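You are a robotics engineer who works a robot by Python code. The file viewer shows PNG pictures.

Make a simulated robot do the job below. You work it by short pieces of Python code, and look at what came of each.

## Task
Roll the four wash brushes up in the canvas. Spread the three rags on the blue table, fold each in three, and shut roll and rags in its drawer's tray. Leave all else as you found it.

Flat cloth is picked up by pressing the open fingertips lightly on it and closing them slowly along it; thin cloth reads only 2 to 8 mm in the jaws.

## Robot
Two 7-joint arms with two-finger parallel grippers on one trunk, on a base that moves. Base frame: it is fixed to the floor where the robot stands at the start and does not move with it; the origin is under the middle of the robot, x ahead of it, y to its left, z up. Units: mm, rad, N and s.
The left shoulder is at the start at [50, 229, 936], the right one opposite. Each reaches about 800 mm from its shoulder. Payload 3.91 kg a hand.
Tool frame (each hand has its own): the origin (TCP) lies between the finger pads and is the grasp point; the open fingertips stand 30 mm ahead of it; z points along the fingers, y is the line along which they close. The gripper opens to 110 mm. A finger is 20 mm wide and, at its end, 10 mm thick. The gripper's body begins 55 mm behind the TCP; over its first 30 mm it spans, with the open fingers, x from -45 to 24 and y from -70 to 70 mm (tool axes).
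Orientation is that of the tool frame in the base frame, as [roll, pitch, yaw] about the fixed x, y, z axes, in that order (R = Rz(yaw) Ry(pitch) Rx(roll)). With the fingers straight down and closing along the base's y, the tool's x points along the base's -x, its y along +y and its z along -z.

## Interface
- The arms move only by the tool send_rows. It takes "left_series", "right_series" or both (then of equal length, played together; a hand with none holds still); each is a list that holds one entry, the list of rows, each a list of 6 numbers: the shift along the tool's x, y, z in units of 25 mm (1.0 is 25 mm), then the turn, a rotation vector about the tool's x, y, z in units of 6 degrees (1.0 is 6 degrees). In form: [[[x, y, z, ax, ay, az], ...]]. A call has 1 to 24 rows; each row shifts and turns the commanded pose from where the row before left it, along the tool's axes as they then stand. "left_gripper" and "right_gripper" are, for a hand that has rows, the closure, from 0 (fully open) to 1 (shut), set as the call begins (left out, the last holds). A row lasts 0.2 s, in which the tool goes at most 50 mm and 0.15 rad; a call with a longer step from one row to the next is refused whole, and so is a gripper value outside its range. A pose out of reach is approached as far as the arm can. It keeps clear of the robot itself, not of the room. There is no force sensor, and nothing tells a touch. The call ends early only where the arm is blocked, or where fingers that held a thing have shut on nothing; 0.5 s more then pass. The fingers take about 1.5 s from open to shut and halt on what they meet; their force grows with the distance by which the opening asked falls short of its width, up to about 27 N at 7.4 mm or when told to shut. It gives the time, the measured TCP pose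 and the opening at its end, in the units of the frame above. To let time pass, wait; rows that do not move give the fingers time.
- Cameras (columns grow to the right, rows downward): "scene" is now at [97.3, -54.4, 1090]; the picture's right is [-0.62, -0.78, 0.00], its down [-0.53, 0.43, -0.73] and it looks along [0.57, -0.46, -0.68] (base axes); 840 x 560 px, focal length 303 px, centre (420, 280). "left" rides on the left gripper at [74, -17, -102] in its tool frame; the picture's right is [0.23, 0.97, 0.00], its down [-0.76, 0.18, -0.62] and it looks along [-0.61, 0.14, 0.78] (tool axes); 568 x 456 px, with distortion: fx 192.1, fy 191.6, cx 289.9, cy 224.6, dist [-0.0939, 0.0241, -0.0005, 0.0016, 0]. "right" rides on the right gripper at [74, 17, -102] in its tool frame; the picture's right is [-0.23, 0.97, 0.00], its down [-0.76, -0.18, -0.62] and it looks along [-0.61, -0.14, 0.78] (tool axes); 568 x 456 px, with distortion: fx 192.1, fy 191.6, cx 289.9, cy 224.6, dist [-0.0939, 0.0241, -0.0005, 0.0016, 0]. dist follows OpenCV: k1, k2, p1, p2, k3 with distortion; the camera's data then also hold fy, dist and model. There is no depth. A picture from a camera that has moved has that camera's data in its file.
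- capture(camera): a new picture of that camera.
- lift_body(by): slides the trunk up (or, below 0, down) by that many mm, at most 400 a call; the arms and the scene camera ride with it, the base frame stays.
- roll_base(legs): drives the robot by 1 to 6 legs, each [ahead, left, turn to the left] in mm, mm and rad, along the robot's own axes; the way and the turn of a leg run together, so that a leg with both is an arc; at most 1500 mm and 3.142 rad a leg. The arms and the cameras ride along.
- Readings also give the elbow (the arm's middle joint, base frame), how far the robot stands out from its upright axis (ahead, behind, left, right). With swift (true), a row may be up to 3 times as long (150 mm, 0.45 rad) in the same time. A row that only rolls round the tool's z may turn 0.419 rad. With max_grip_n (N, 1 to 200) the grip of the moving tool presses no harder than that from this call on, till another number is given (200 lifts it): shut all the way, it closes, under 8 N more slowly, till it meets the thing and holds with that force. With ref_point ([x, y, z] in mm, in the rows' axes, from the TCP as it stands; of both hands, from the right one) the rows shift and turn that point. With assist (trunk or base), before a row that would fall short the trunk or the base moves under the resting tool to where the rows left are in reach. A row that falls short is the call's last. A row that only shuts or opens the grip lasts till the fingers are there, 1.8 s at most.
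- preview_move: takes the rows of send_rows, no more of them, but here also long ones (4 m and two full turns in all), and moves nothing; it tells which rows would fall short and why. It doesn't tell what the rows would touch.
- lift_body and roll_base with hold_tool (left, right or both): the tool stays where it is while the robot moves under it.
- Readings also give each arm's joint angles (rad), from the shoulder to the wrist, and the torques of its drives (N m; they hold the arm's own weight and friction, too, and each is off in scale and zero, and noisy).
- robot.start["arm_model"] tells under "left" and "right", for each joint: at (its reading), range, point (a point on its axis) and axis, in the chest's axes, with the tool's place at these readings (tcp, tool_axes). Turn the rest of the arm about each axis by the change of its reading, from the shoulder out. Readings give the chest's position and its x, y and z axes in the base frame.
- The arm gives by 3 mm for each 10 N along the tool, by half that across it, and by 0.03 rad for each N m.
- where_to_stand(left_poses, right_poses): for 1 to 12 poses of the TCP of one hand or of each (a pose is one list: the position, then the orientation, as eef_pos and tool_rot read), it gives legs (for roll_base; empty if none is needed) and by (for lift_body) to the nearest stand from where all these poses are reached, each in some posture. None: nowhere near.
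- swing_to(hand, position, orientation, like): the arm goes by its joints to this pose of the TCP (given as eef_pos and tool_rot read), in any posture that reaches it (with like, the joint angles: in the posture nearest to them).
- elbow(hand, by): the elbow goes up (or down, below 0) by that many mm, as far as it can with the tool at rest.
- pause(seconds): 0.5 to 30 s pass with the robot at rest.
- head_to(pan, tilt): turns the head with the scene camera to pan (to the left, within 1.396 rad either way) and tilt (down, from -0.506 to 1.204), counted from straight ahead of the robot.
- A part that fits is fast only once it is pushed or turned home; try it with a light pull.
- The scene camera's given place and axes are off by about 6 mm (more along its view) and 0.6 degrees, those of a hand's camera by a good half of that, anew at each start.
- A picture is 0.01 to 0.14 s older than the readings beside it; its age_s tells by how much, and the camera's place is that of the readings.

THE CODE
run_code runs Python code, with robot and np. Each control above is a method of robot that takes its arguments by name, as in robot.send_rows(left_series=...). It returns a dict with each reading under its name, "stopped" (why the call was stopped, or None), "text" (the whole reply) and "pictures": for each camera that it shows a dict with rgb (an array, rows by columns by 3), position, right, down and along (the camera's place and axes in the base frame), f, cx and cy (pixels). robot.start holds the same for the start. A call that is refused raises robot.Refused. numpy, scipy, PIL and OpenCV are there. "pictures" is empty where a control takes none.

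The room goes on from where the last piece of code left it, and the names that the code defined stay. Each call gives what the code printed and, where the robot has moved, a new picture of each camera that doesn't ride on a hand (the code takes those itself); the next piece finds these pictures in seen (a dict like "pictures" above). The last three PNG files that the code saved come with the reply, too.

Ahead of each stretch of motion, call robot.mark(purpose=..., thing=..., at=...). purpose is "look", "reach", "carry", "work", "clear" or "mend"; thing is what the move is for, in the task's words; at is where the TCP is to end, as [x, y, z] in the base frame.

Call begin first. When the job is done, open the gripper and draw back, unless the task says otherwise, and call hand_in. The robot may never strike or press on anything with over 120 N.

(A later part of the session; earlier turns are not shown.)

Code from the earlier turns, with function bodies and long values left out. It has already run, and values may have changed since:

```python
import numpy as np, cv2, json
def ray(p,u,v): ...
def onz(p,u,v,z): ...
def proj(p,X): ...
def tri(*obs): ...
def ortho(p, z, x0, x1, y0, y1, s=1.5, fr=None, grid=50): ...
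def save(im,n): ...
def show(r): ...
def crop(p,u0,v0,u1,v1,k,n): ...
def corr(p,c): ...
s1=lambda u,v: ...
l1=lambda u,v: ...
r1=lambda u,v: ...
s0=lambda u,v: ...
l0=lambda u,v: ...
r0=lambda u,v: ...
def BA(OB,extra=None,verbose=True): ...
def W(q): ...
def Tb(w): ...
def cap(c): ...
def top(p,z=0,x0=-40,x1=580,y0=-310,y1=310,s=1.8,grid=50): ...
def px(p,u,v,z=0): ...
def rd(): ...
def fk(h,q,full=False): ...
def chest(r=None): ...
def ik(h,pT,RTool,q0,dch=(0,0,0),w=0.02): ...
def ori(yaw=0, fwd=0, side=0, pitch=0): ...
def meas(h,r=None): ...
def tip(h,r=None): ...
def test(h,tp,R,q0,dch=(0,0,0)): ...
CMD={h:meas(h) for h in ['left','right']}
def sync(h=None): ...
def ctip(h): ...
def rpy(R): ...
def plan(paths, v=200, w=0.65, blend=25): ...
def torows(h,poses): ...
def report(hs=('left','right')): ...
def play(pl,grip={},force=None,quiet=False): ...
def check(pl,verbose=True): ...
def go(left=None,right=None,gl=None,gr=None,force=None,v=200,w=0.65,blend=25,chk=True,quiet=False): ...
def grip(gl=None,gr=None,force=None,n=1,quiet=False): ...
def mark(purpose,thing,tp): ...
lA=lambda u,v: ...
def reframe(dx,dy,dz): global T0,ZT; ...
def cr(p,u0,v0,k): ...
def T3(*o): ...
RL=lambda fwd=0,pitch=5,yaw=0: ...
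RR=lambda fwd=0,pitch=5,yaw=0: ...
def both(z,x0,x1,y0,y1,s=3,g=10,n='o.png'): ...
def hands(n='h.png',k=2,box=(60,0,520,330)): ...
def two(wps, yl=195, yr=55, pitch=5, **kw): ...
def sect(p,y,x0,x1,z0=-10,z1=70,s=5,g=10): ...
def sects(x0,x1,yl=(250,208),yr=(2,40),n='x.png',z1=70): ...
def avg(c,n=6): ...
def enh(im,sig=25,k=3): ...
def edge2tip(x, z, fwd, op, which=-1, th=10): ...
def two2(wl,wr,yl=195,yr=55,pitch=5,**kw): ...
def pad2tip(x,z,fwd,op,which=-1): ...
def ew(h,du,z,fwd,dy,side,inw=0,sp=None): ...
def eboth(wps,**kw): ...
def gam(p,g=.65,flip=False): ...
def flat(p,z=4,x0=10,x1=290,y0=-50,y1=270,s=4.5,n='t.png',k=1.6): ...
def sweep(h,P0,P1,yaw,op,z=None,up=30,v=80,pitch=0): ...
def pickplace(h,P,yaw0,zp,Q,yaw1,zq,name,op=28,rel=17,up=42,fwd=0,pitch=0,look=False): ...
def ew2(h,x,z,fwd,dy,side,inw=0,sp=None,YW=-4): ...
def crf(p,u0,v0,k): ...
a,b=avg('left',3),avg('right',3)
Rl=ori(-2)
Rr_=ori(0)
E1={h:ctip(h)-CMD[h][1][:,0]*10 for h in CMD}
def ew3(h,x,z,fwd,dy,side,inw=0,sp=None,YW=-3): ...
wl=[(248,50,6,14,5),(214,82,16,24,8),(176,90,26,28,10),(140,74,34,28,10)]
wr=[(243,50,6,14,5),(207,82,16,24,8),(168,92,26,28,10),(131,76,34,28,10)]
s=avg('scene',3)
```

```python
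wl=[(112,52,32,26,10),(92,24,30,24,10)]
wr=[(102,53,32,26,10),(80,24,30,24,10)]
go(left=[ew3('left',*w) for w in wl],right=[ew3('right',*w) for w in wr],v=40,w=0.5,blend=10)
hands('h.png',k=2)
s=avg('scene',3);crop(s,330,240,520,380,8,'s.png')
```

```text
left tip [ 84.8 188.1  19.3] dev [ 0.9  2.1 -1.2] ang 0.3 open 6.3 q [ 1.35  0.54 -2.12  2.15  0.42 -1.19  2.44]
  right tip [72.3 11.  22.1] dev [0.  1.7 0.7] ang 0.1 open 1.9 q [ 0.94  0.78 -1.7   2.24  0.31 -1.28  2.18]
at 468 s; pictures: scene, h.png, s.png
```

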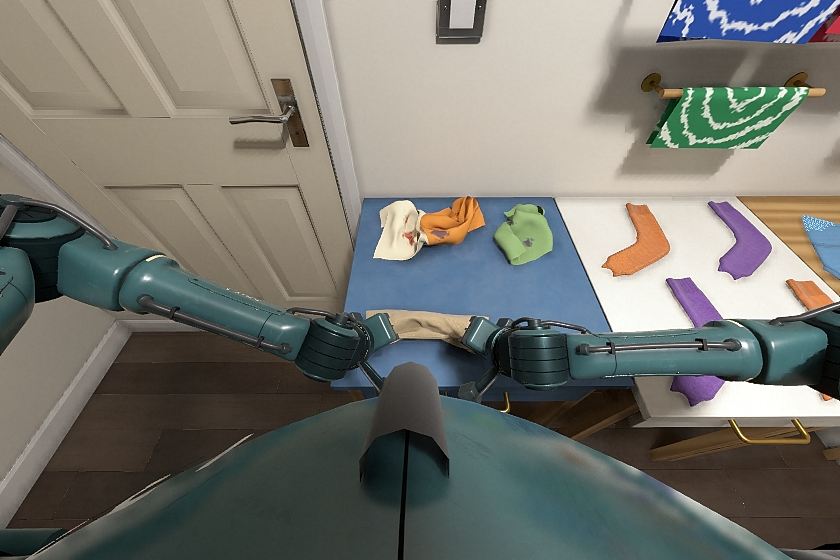

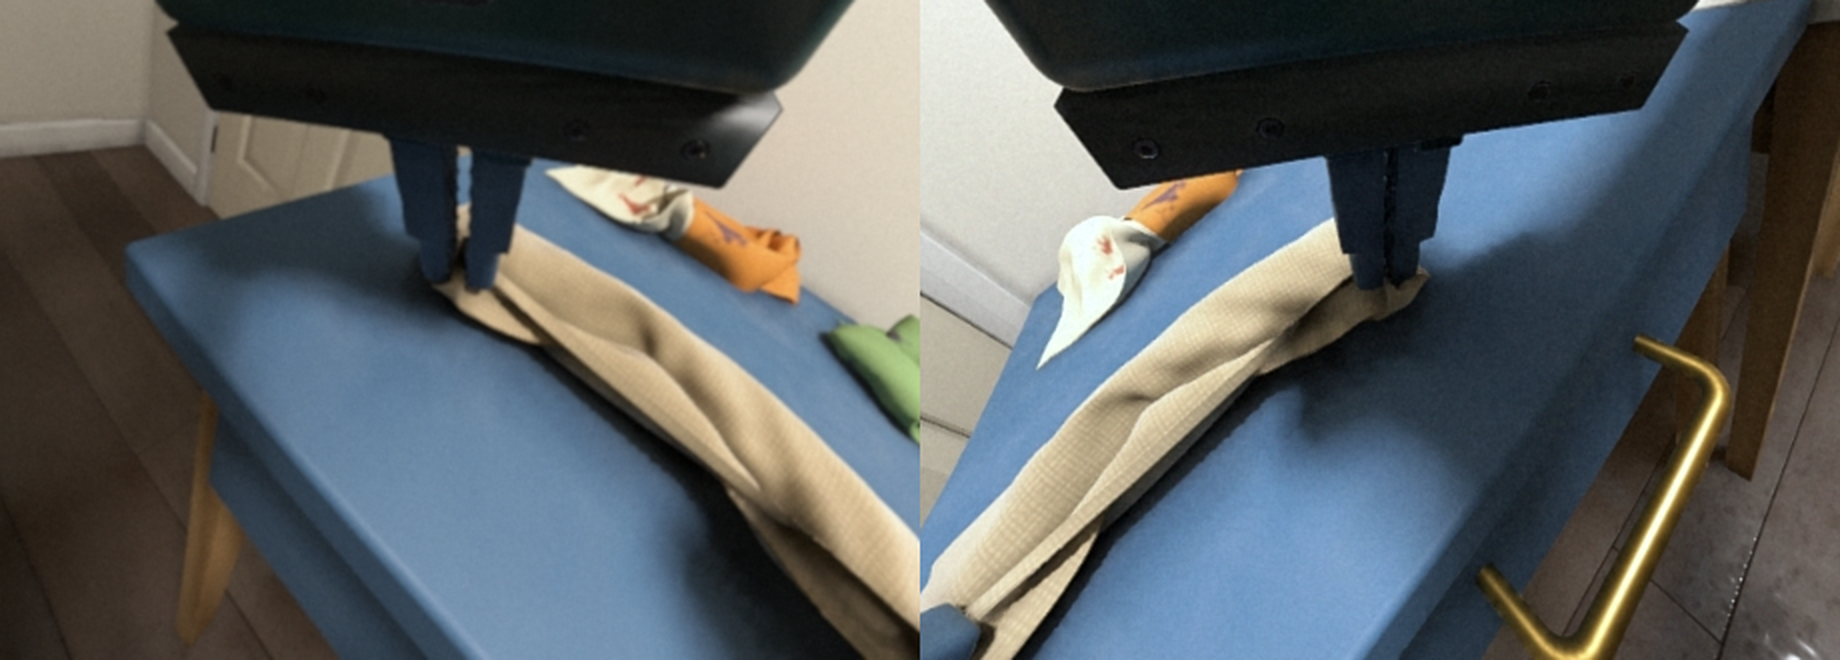

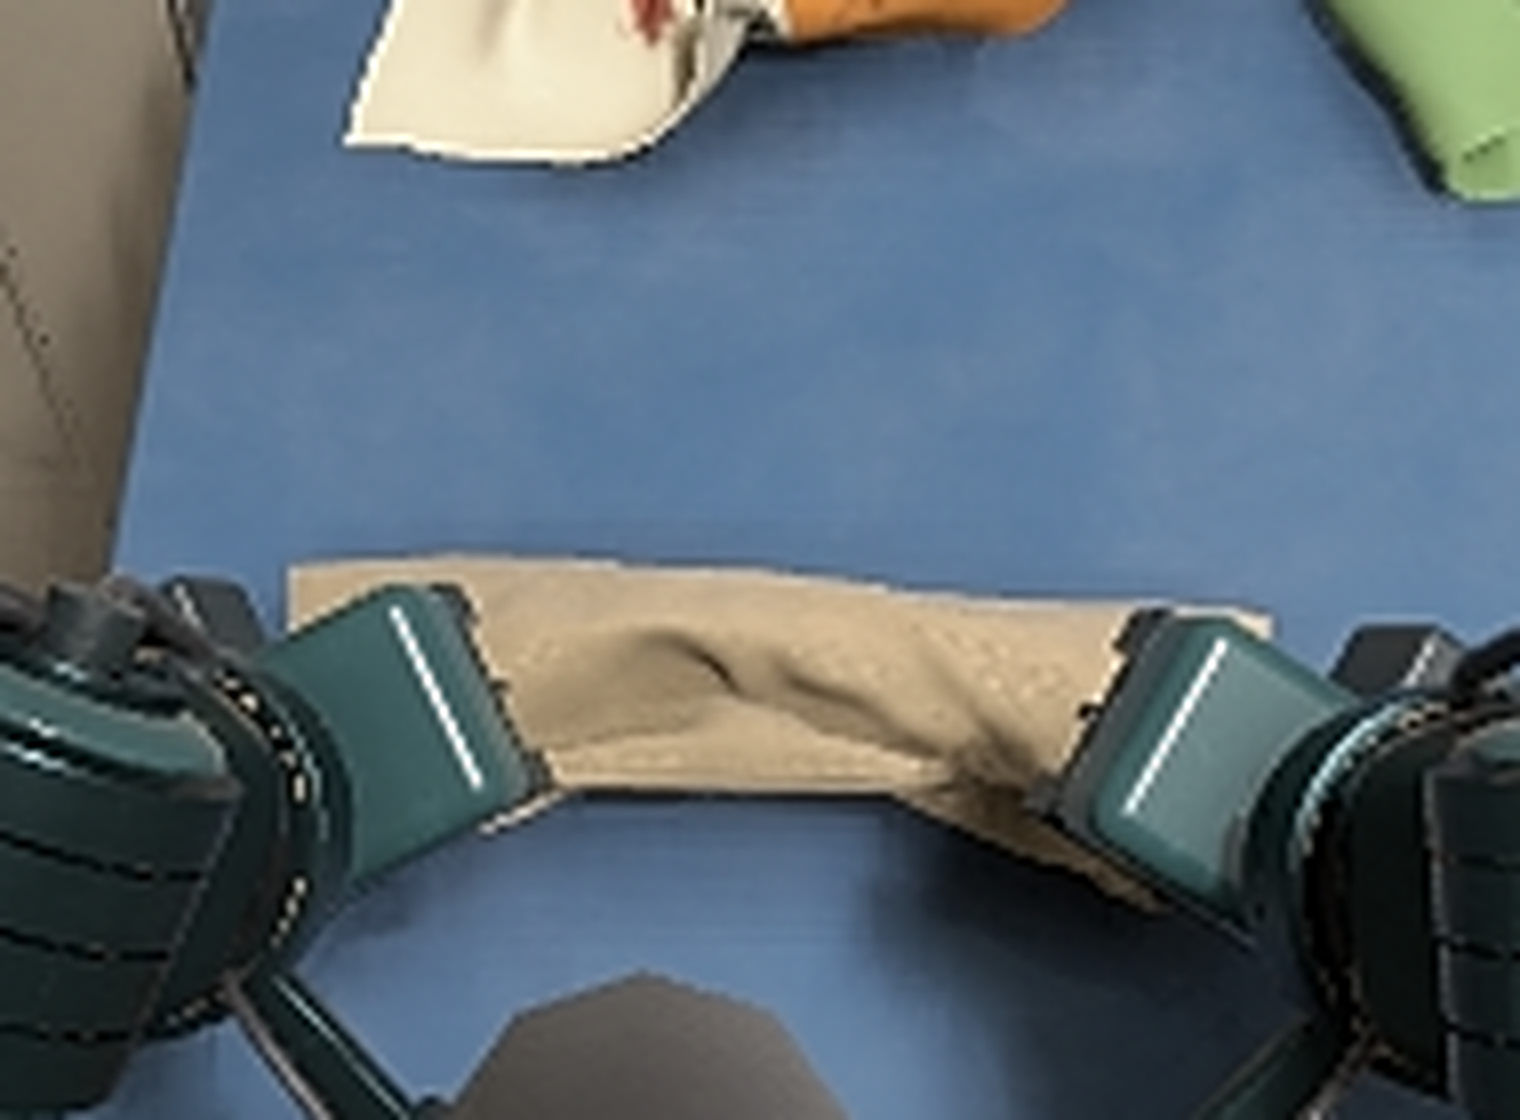

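```python
go(left=[ew3('left',82,16,30,22,10)],right=[ew3('right',70,16,30,22,10)],v=30,w=0.5)
mark('clear','canvas',[60,0,60])
grip(gl=22,gr=22,quiet=True)
go(left=[ew3('left',62,28,28,20,10,0,50),([95,205,70],ori(-45,fwd=10),120)],right=[ew3('right',50,28,28,20,10,0,50),([85,-8,70],ori(40,fwd=10),120)],blend=10)
hands('h.png',k=2)
s=avg('scene',4);crop(s,330,280,520,380,9,'s.png')
a,b=avg('left',3),avg('right',3)
save(np.vstack([enh(top(q,12,40,170,-40,240,5,10),k=1.5) for q in (a,b)]),'o.png')
```

```text
left tip [ 74.5 188.6  11.4] dev [ 0.7  1.7 -1. ] ang 0.3 open 6.3 q [ 1.33  0.53 -2.13  2.16  0.38 -1.2   2.43]
  right tip [62.1 11.2 15. ] dev [-0.1  1.6  1.7] ang 0.3 open 1.9 q [ 0.94  0.77 -1.74  2.24  0.28 -1.29  2.18]
  left tip [ 96.2 206.4  69.4] dev [ 1.2  1.4 -0.6] ang 0.3 open 22.2 q [ 1.78  0.42 -2.22  2.02  1.3  -0.99  0.88]
  right tip [85.2 -5.8 71.4] dev [0.2 2.2 1.4] ang 0.2 open 21.8 q [ 1.45  0.68 -1.85  2.11  1.12 -1.31  0.83]
at 473 s; pictures: scene, h.png, s.png, o.png
```

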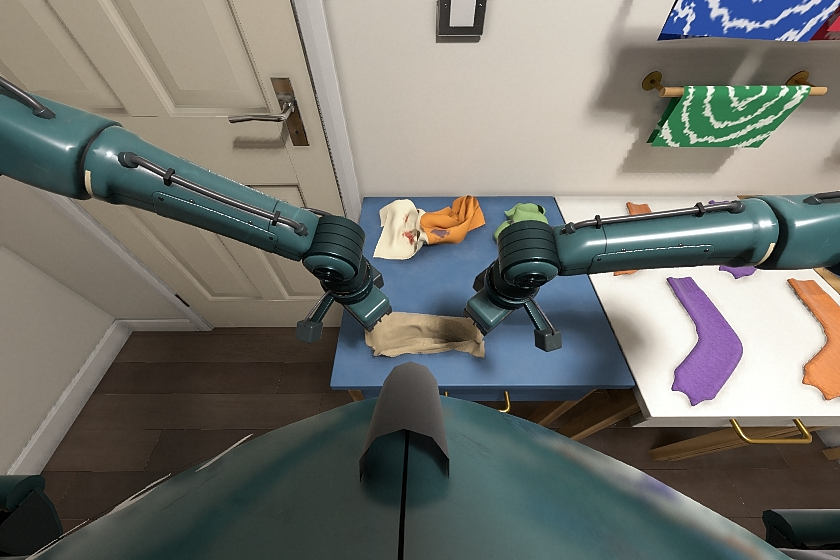

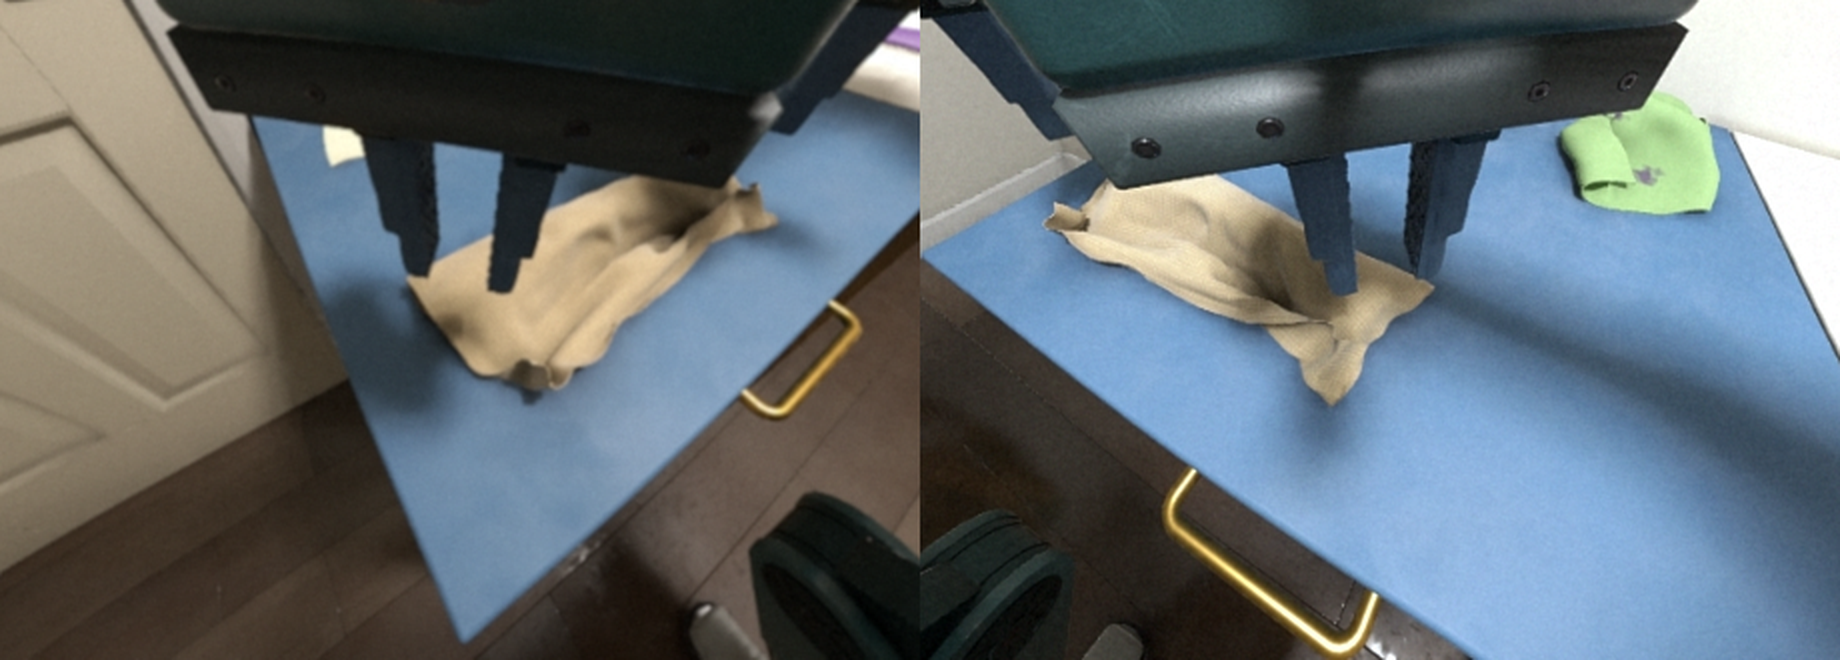

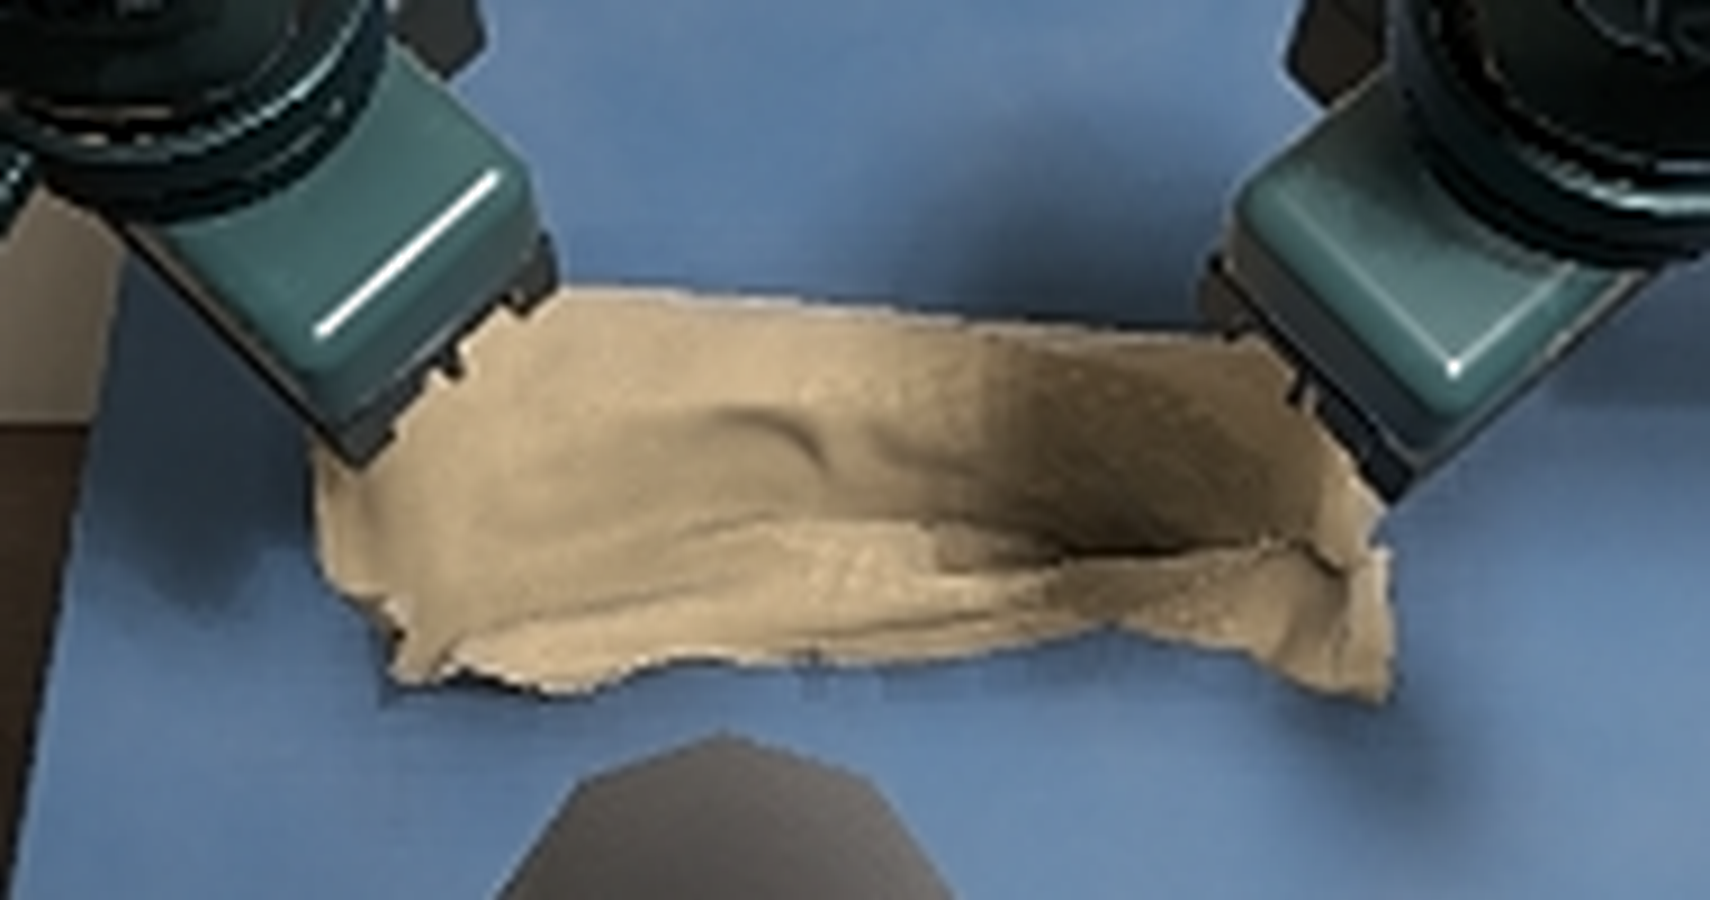

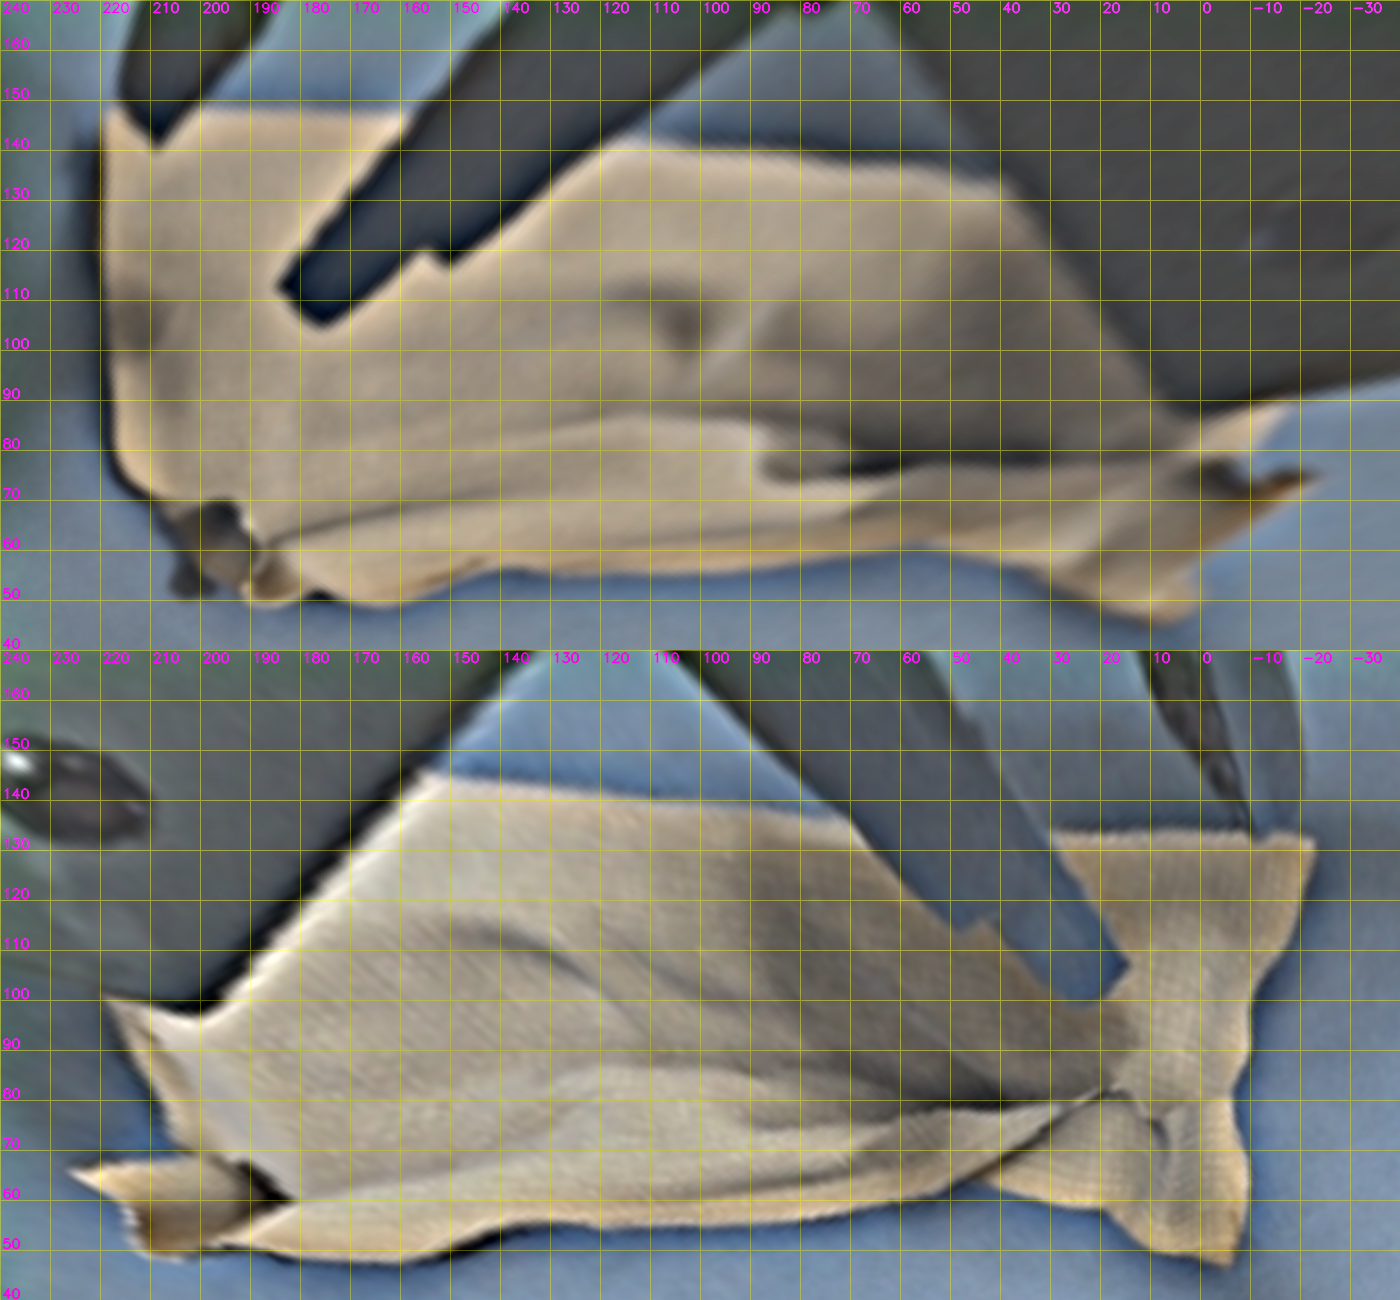

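```python
import inspect, linecache
S=avg('scene',6)
save(cv2.resize(S['rgb'],None,fx=2,fy=2,interpolation=cv2.INTER_CUBIC),'s.png')
a,b=hands('h.png',2)
save(top(S,3),'t.png')
report()
```

```text
left tip [ 96.2 206.4  69.4] dev [ 1.2  1.4 -0.6] ang 0.3 open 22.2 q [ 1.78  0.42 -2.22  2.02  1.3  -0.99  0.88]
  right tip [85.2 -5.8 71.4] dev [0.2 2.2 1.4] ang 0.2 open 21.8 q [ 1.45  0.68 -1.85  2.11  1.12 -1.31  0.83]
at 473 s; pictures: s.png, h.png, t.png
```

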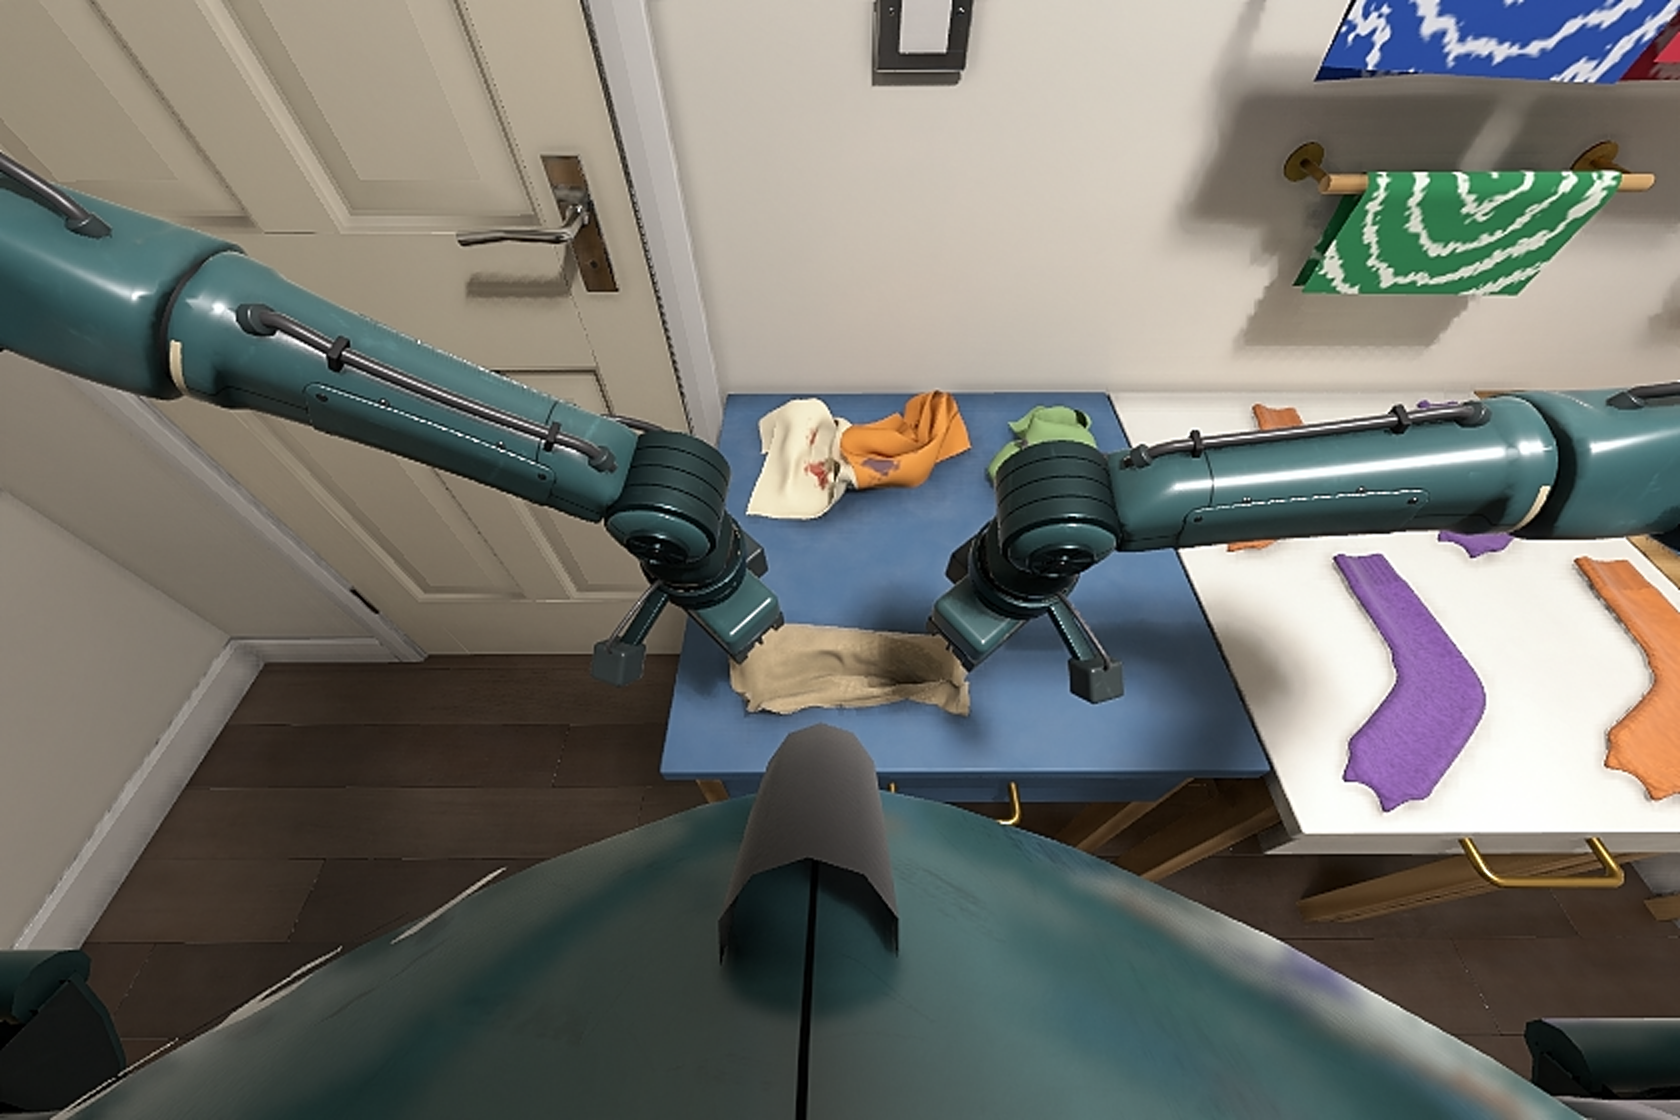

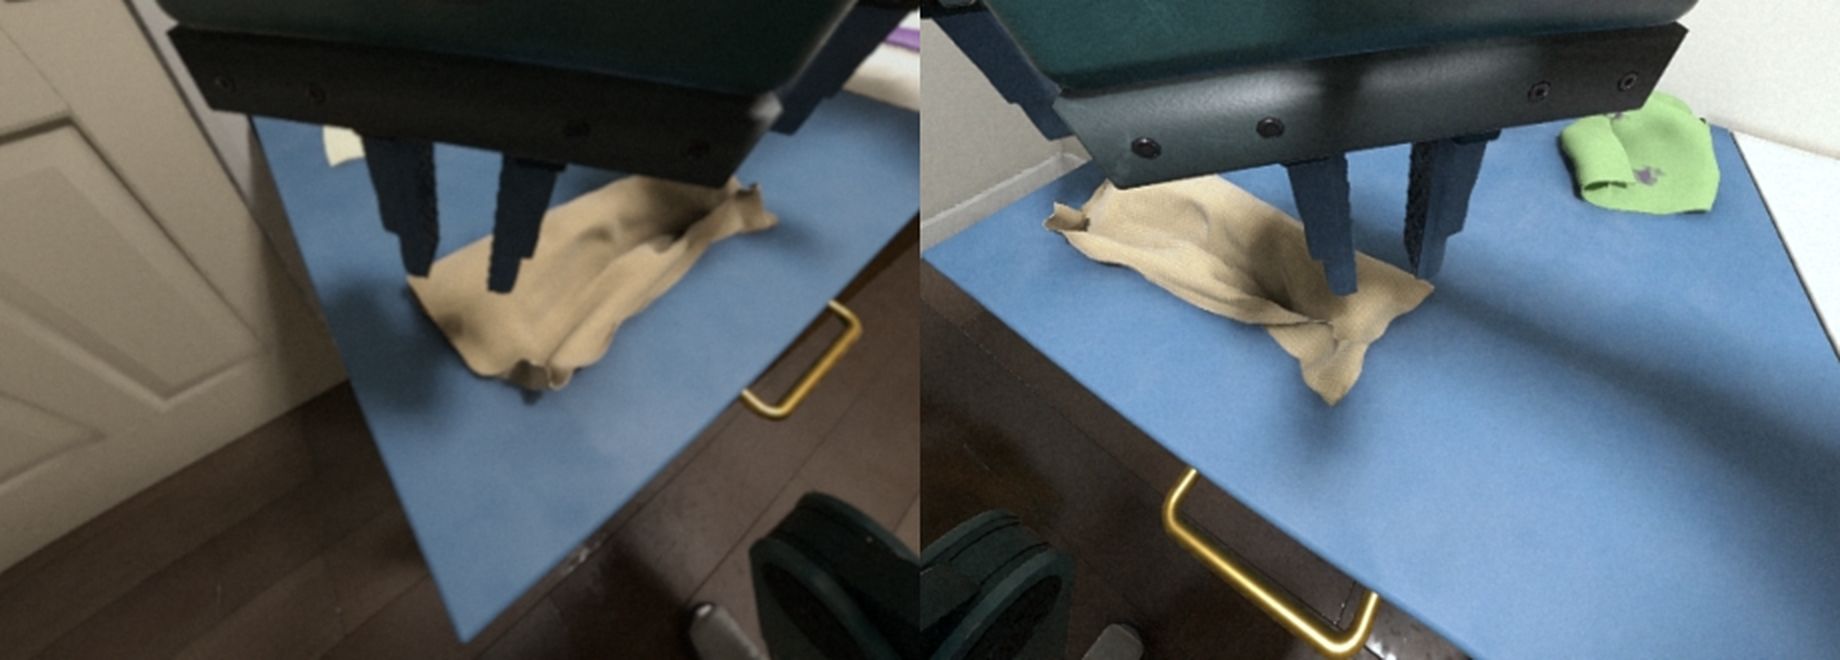

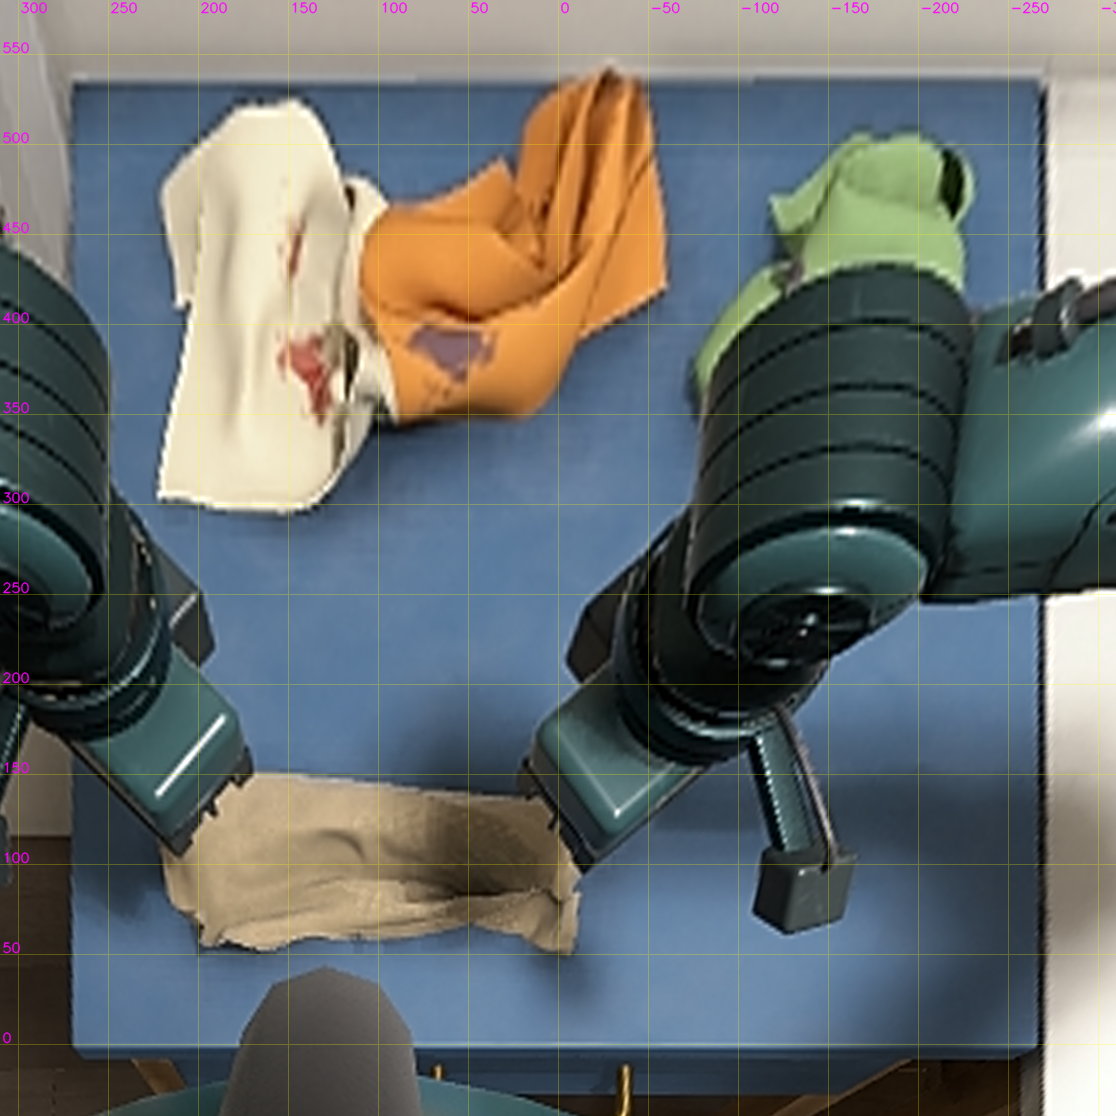

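```python
R0=RL(0,6,-4);R1=RR(0,6,-4)
mark('reach','canvas roll',[124,206,0])
go(left=[([124,209,42],R0)],right=[([110,-10,42],R1)],gl=64,gr=64)
a=avg('left',4);b=avg('right',4)
im=np.hstack([gam(a,.7,True)['rgb'][200:440,120:420],gam(b,.7,True)['rgb'][200:440,150:450]])
save(cv2.resize(im,None,fx=3,fy=3,interpolation=cv2.INTER_CUBIC),'h.png')
S=avg('scene',4);flat(S,8,20,200,-60,260,4.5,'t.png',1.0)
```

```text
left tip [125.1 210.9  41.4] dev [ 1.1  1.9 -0.6] ang 0.2 open 64.4 q [ 1.67  0.46 -2.18  1.76  1.6  -0.91 -0.39]
  right tip [110.1  -8.3  43.2] dev [0.1 1.7 1.2] ang 0.3 open 64.4 q [ 1.46  0.67 -1.91  1.87  1.38 -1.11 -0.25]
at 475 s; pictures: scene, h.png, t.png
```

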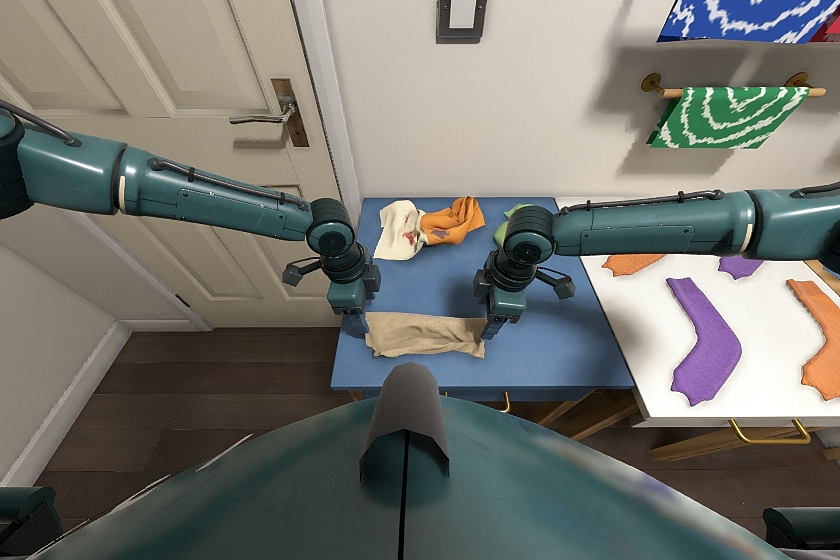

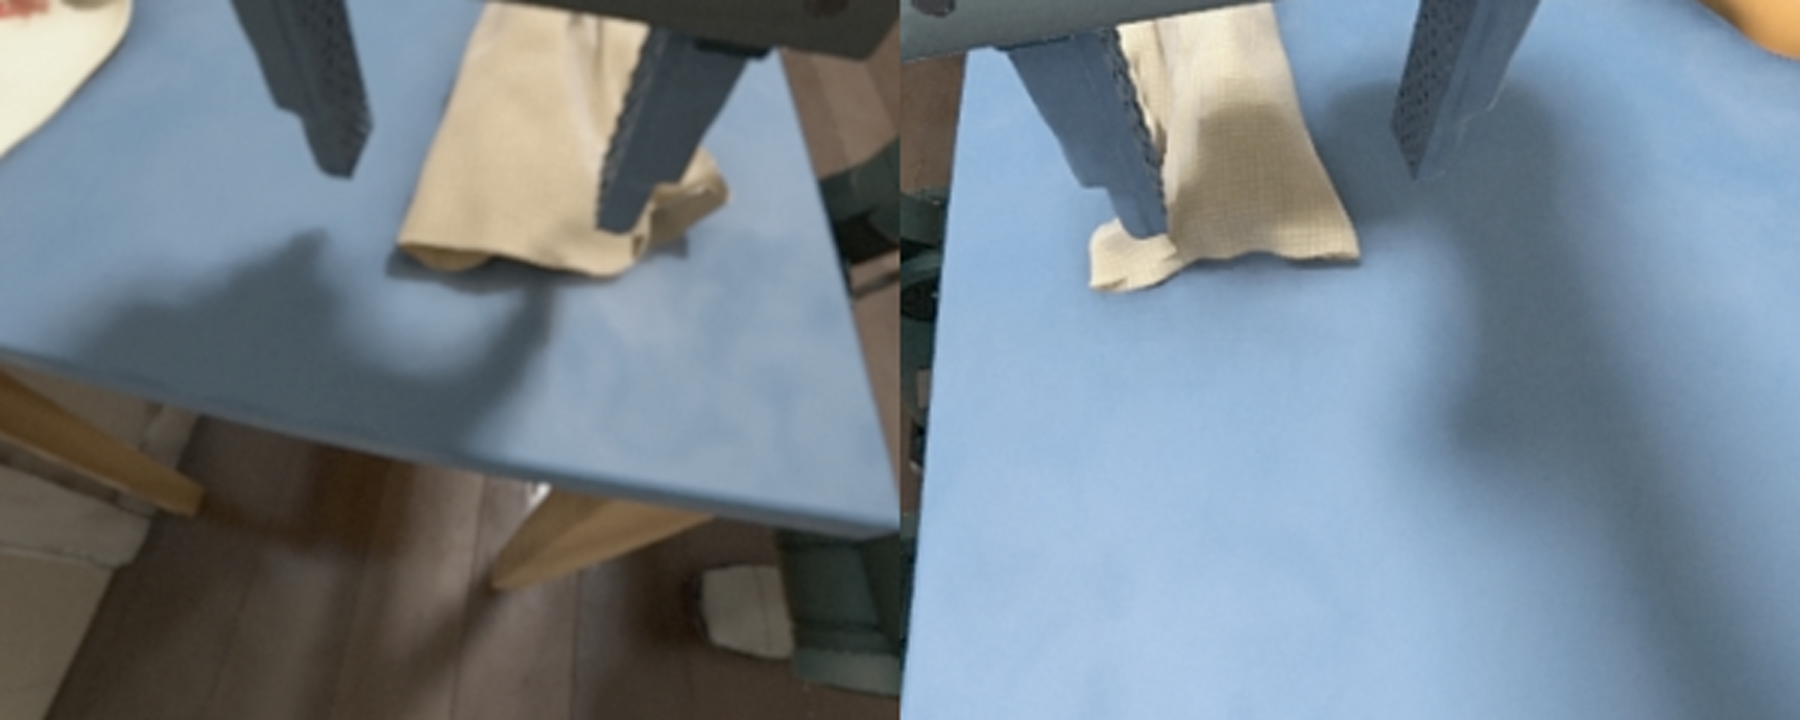

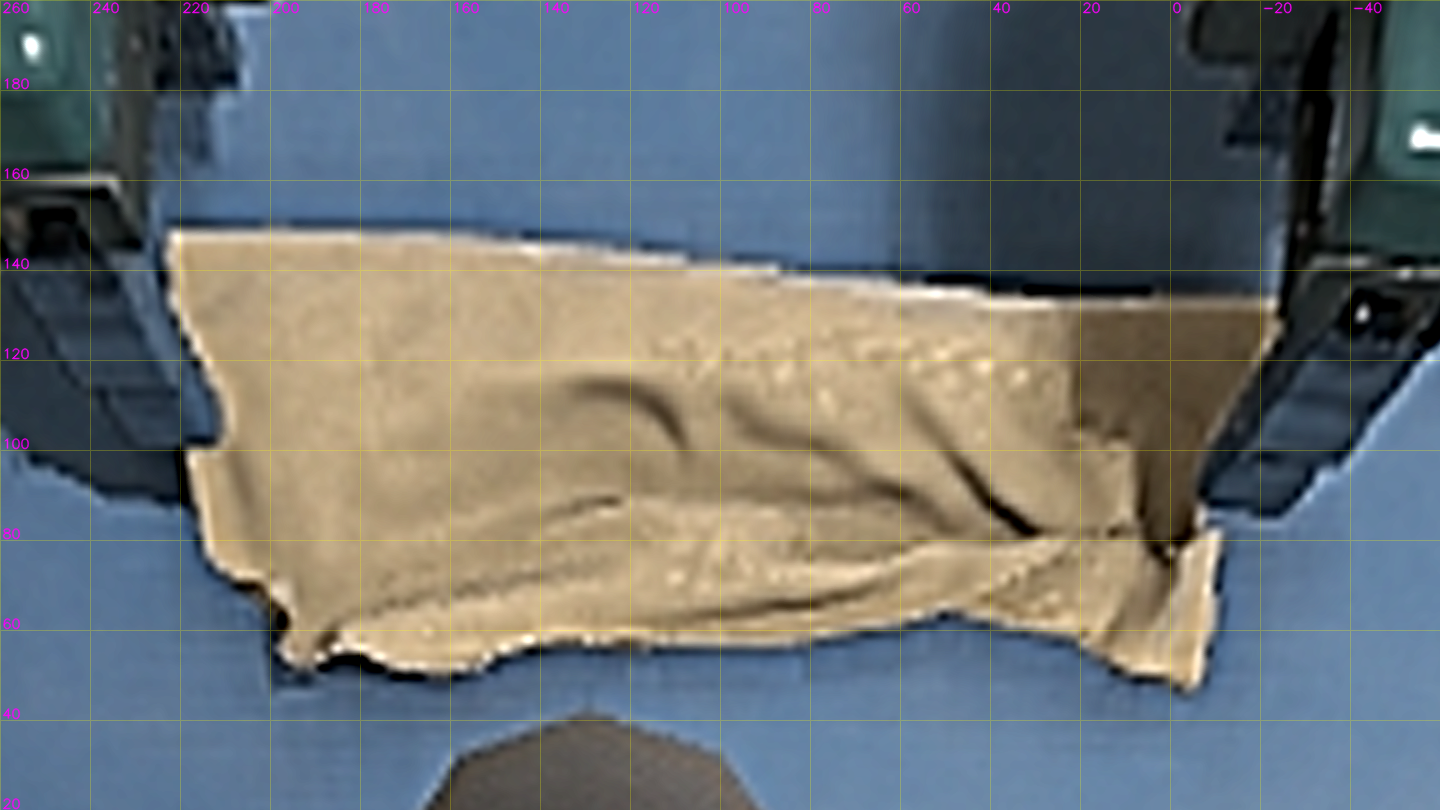

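```python
save(np.hstack([top(gam(a,.8),8,30,180,140,250,6,10),top(gam(b,.8),8,30,180,-50,60,6,10)]),'o.png')
A=crf(a,120,200,3);B=crf(b,150,200,3)
Sx=lambda x,y:(S,*proj(S,W(np.array([[x,y,8.]])))[0])
print('L far corner',T3(A(398,243),Sx(148,222)))
print('R far corner',T3(B(1360-900,262),Sx(133,-24)))
print('L tail corner',T3(A(727,195),Sx(52,193)))
print('R tail corner',T3(B(1092-900,288),Sx(47,-5)))
for u,v in [(398,243),(440,272),(490,262),(620,277),(645,235)]: print('L',[px(*A(u,v),z).round(0) for z in (3,15)])
for u,v in [(1360,262),(1280,260),(1190,262),(1150,290)]: print('R',[px(*B(u-900,v),z).round(0) for z in (3,15)])
```

```text
L far corner (array([146.4, 220.8,  12. ]), [0.9, 0.9])
R far corner (array([129.9, -23.3,  11.8]), [0.8, 0.8])
L tail corner (array([ 47.1, 191.1,  19.5]), [0.3, 0.3])
R tail corner (array([49.7, -5.1,  4.2]), [1.2, 1.2])
L [array([149., 215.,   3.]), array([147., 222.,  15.])]
L [array([134., 223.,   3.]), array([132., 229.,  15.])]
L [array([119., 217.,   3.]), array([119., 223.,  15.])]
L [array([ 78., 216.,   3.]), array([ 81., 222.,  15.])]
L [array([ 70., 199.,   3.]), array([ 73., 207.,  15.])]
R [array([132., -20.,   3.]), array([128., -25.,  15.])]
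R [array([108., -11.,   3.]), array([106., -17.,  15.])]
R [array([81., -4.,  3.]), array([ 81., -10.,  15.])]
R [array([67., -9.,  3.]), array([ 69., -16.,  15.])]
at 475 s; pictures: o.png
```

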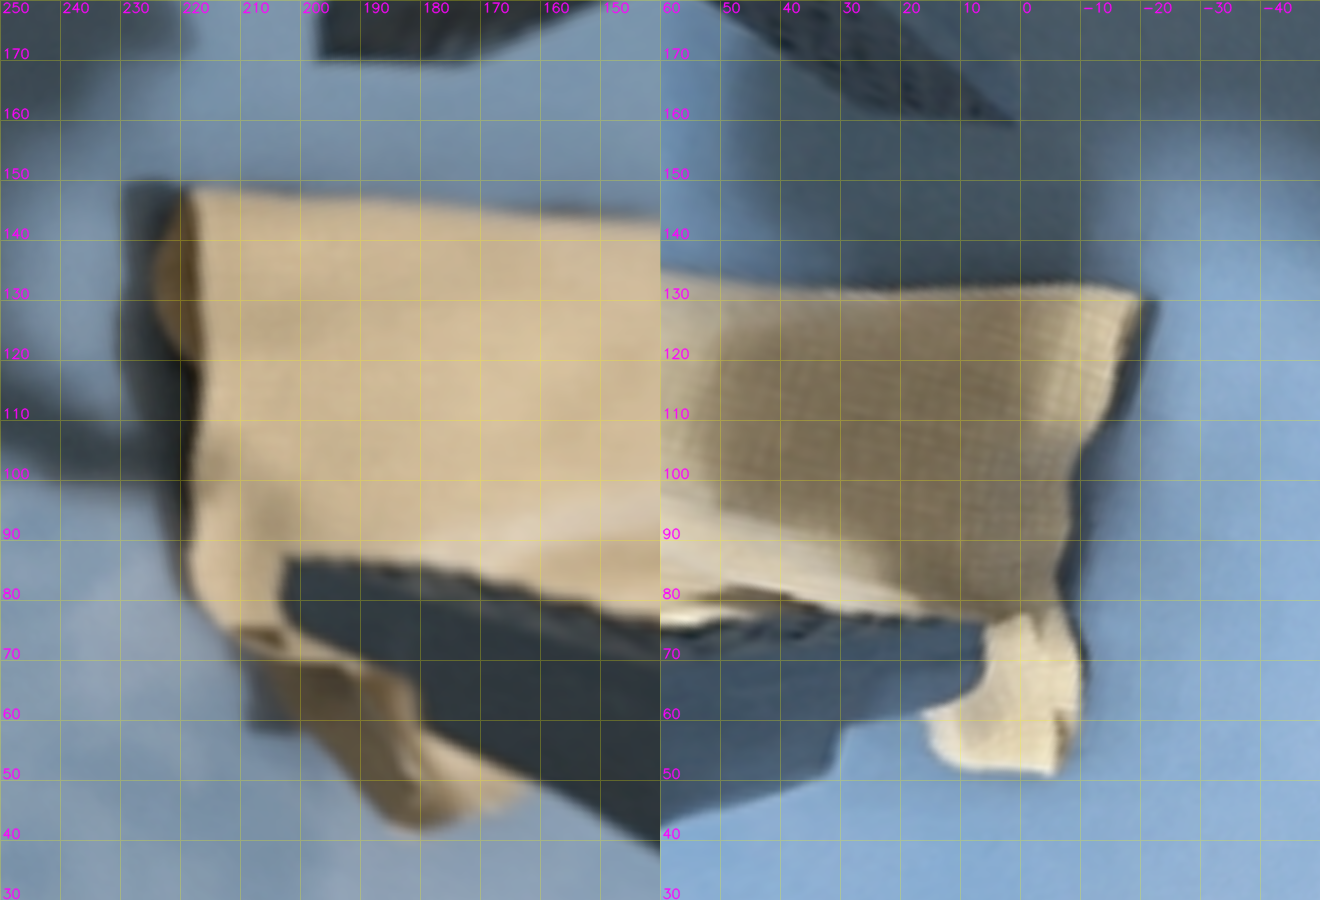

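```python
go(left=[([120,205,0.8],R0,70)],right=[([106,-5.5,2.0],R1,70)])
grip(26,26,force=6)
def endlook(n='h.png'):
    a=avg('left',3);b=avg('right',3)
    im=np.hstack([gam(a,.7,True)['rgb'][150:390,120:420],gam(b,.7,True)['rgb'][150:390,150:450]])
    save(cv2.resize(im,None,fx=3,fy=3,interpolation=cv2.INTER_CUBIC),n);return a,b
a,b=endlook()
S=avg('scene',4);flat(S,8,20,200,-60,260,4.5,'t.png',1.0)
```

```text
left tip [121.4 206.8   0.9] dev [1.4 1.8 0.1] ang 0.2 open 64.4 q [ 1.58  0.42 -2.2   1.7   1.53 -0.85 -0.37]
  right tip [105.7  -3.9   2.9] dev [-0.3  1.6  0.9] ang 0.3 open 64.4 q [ 1.38  0.63 -1.94  1.81  1.3  -1.05 -0.24]
  left tip [120.9 206.8   0.9] dev [0.9 1.8 0.1] ang 0.3 open 25.2 q [ 1.57  0.42 -2.2   1.7   1.53 -0.86 -0.37]
  right tip [105.5  -3.6   3.4] dev [-0.5  1.9  1.4] ang 0.1 open 25.5 q [ 1.38  0.63 -1.93  1.81  1.31 -1.06 -0.24]
at 479 s; pictures: scene, h.png, t.png
```

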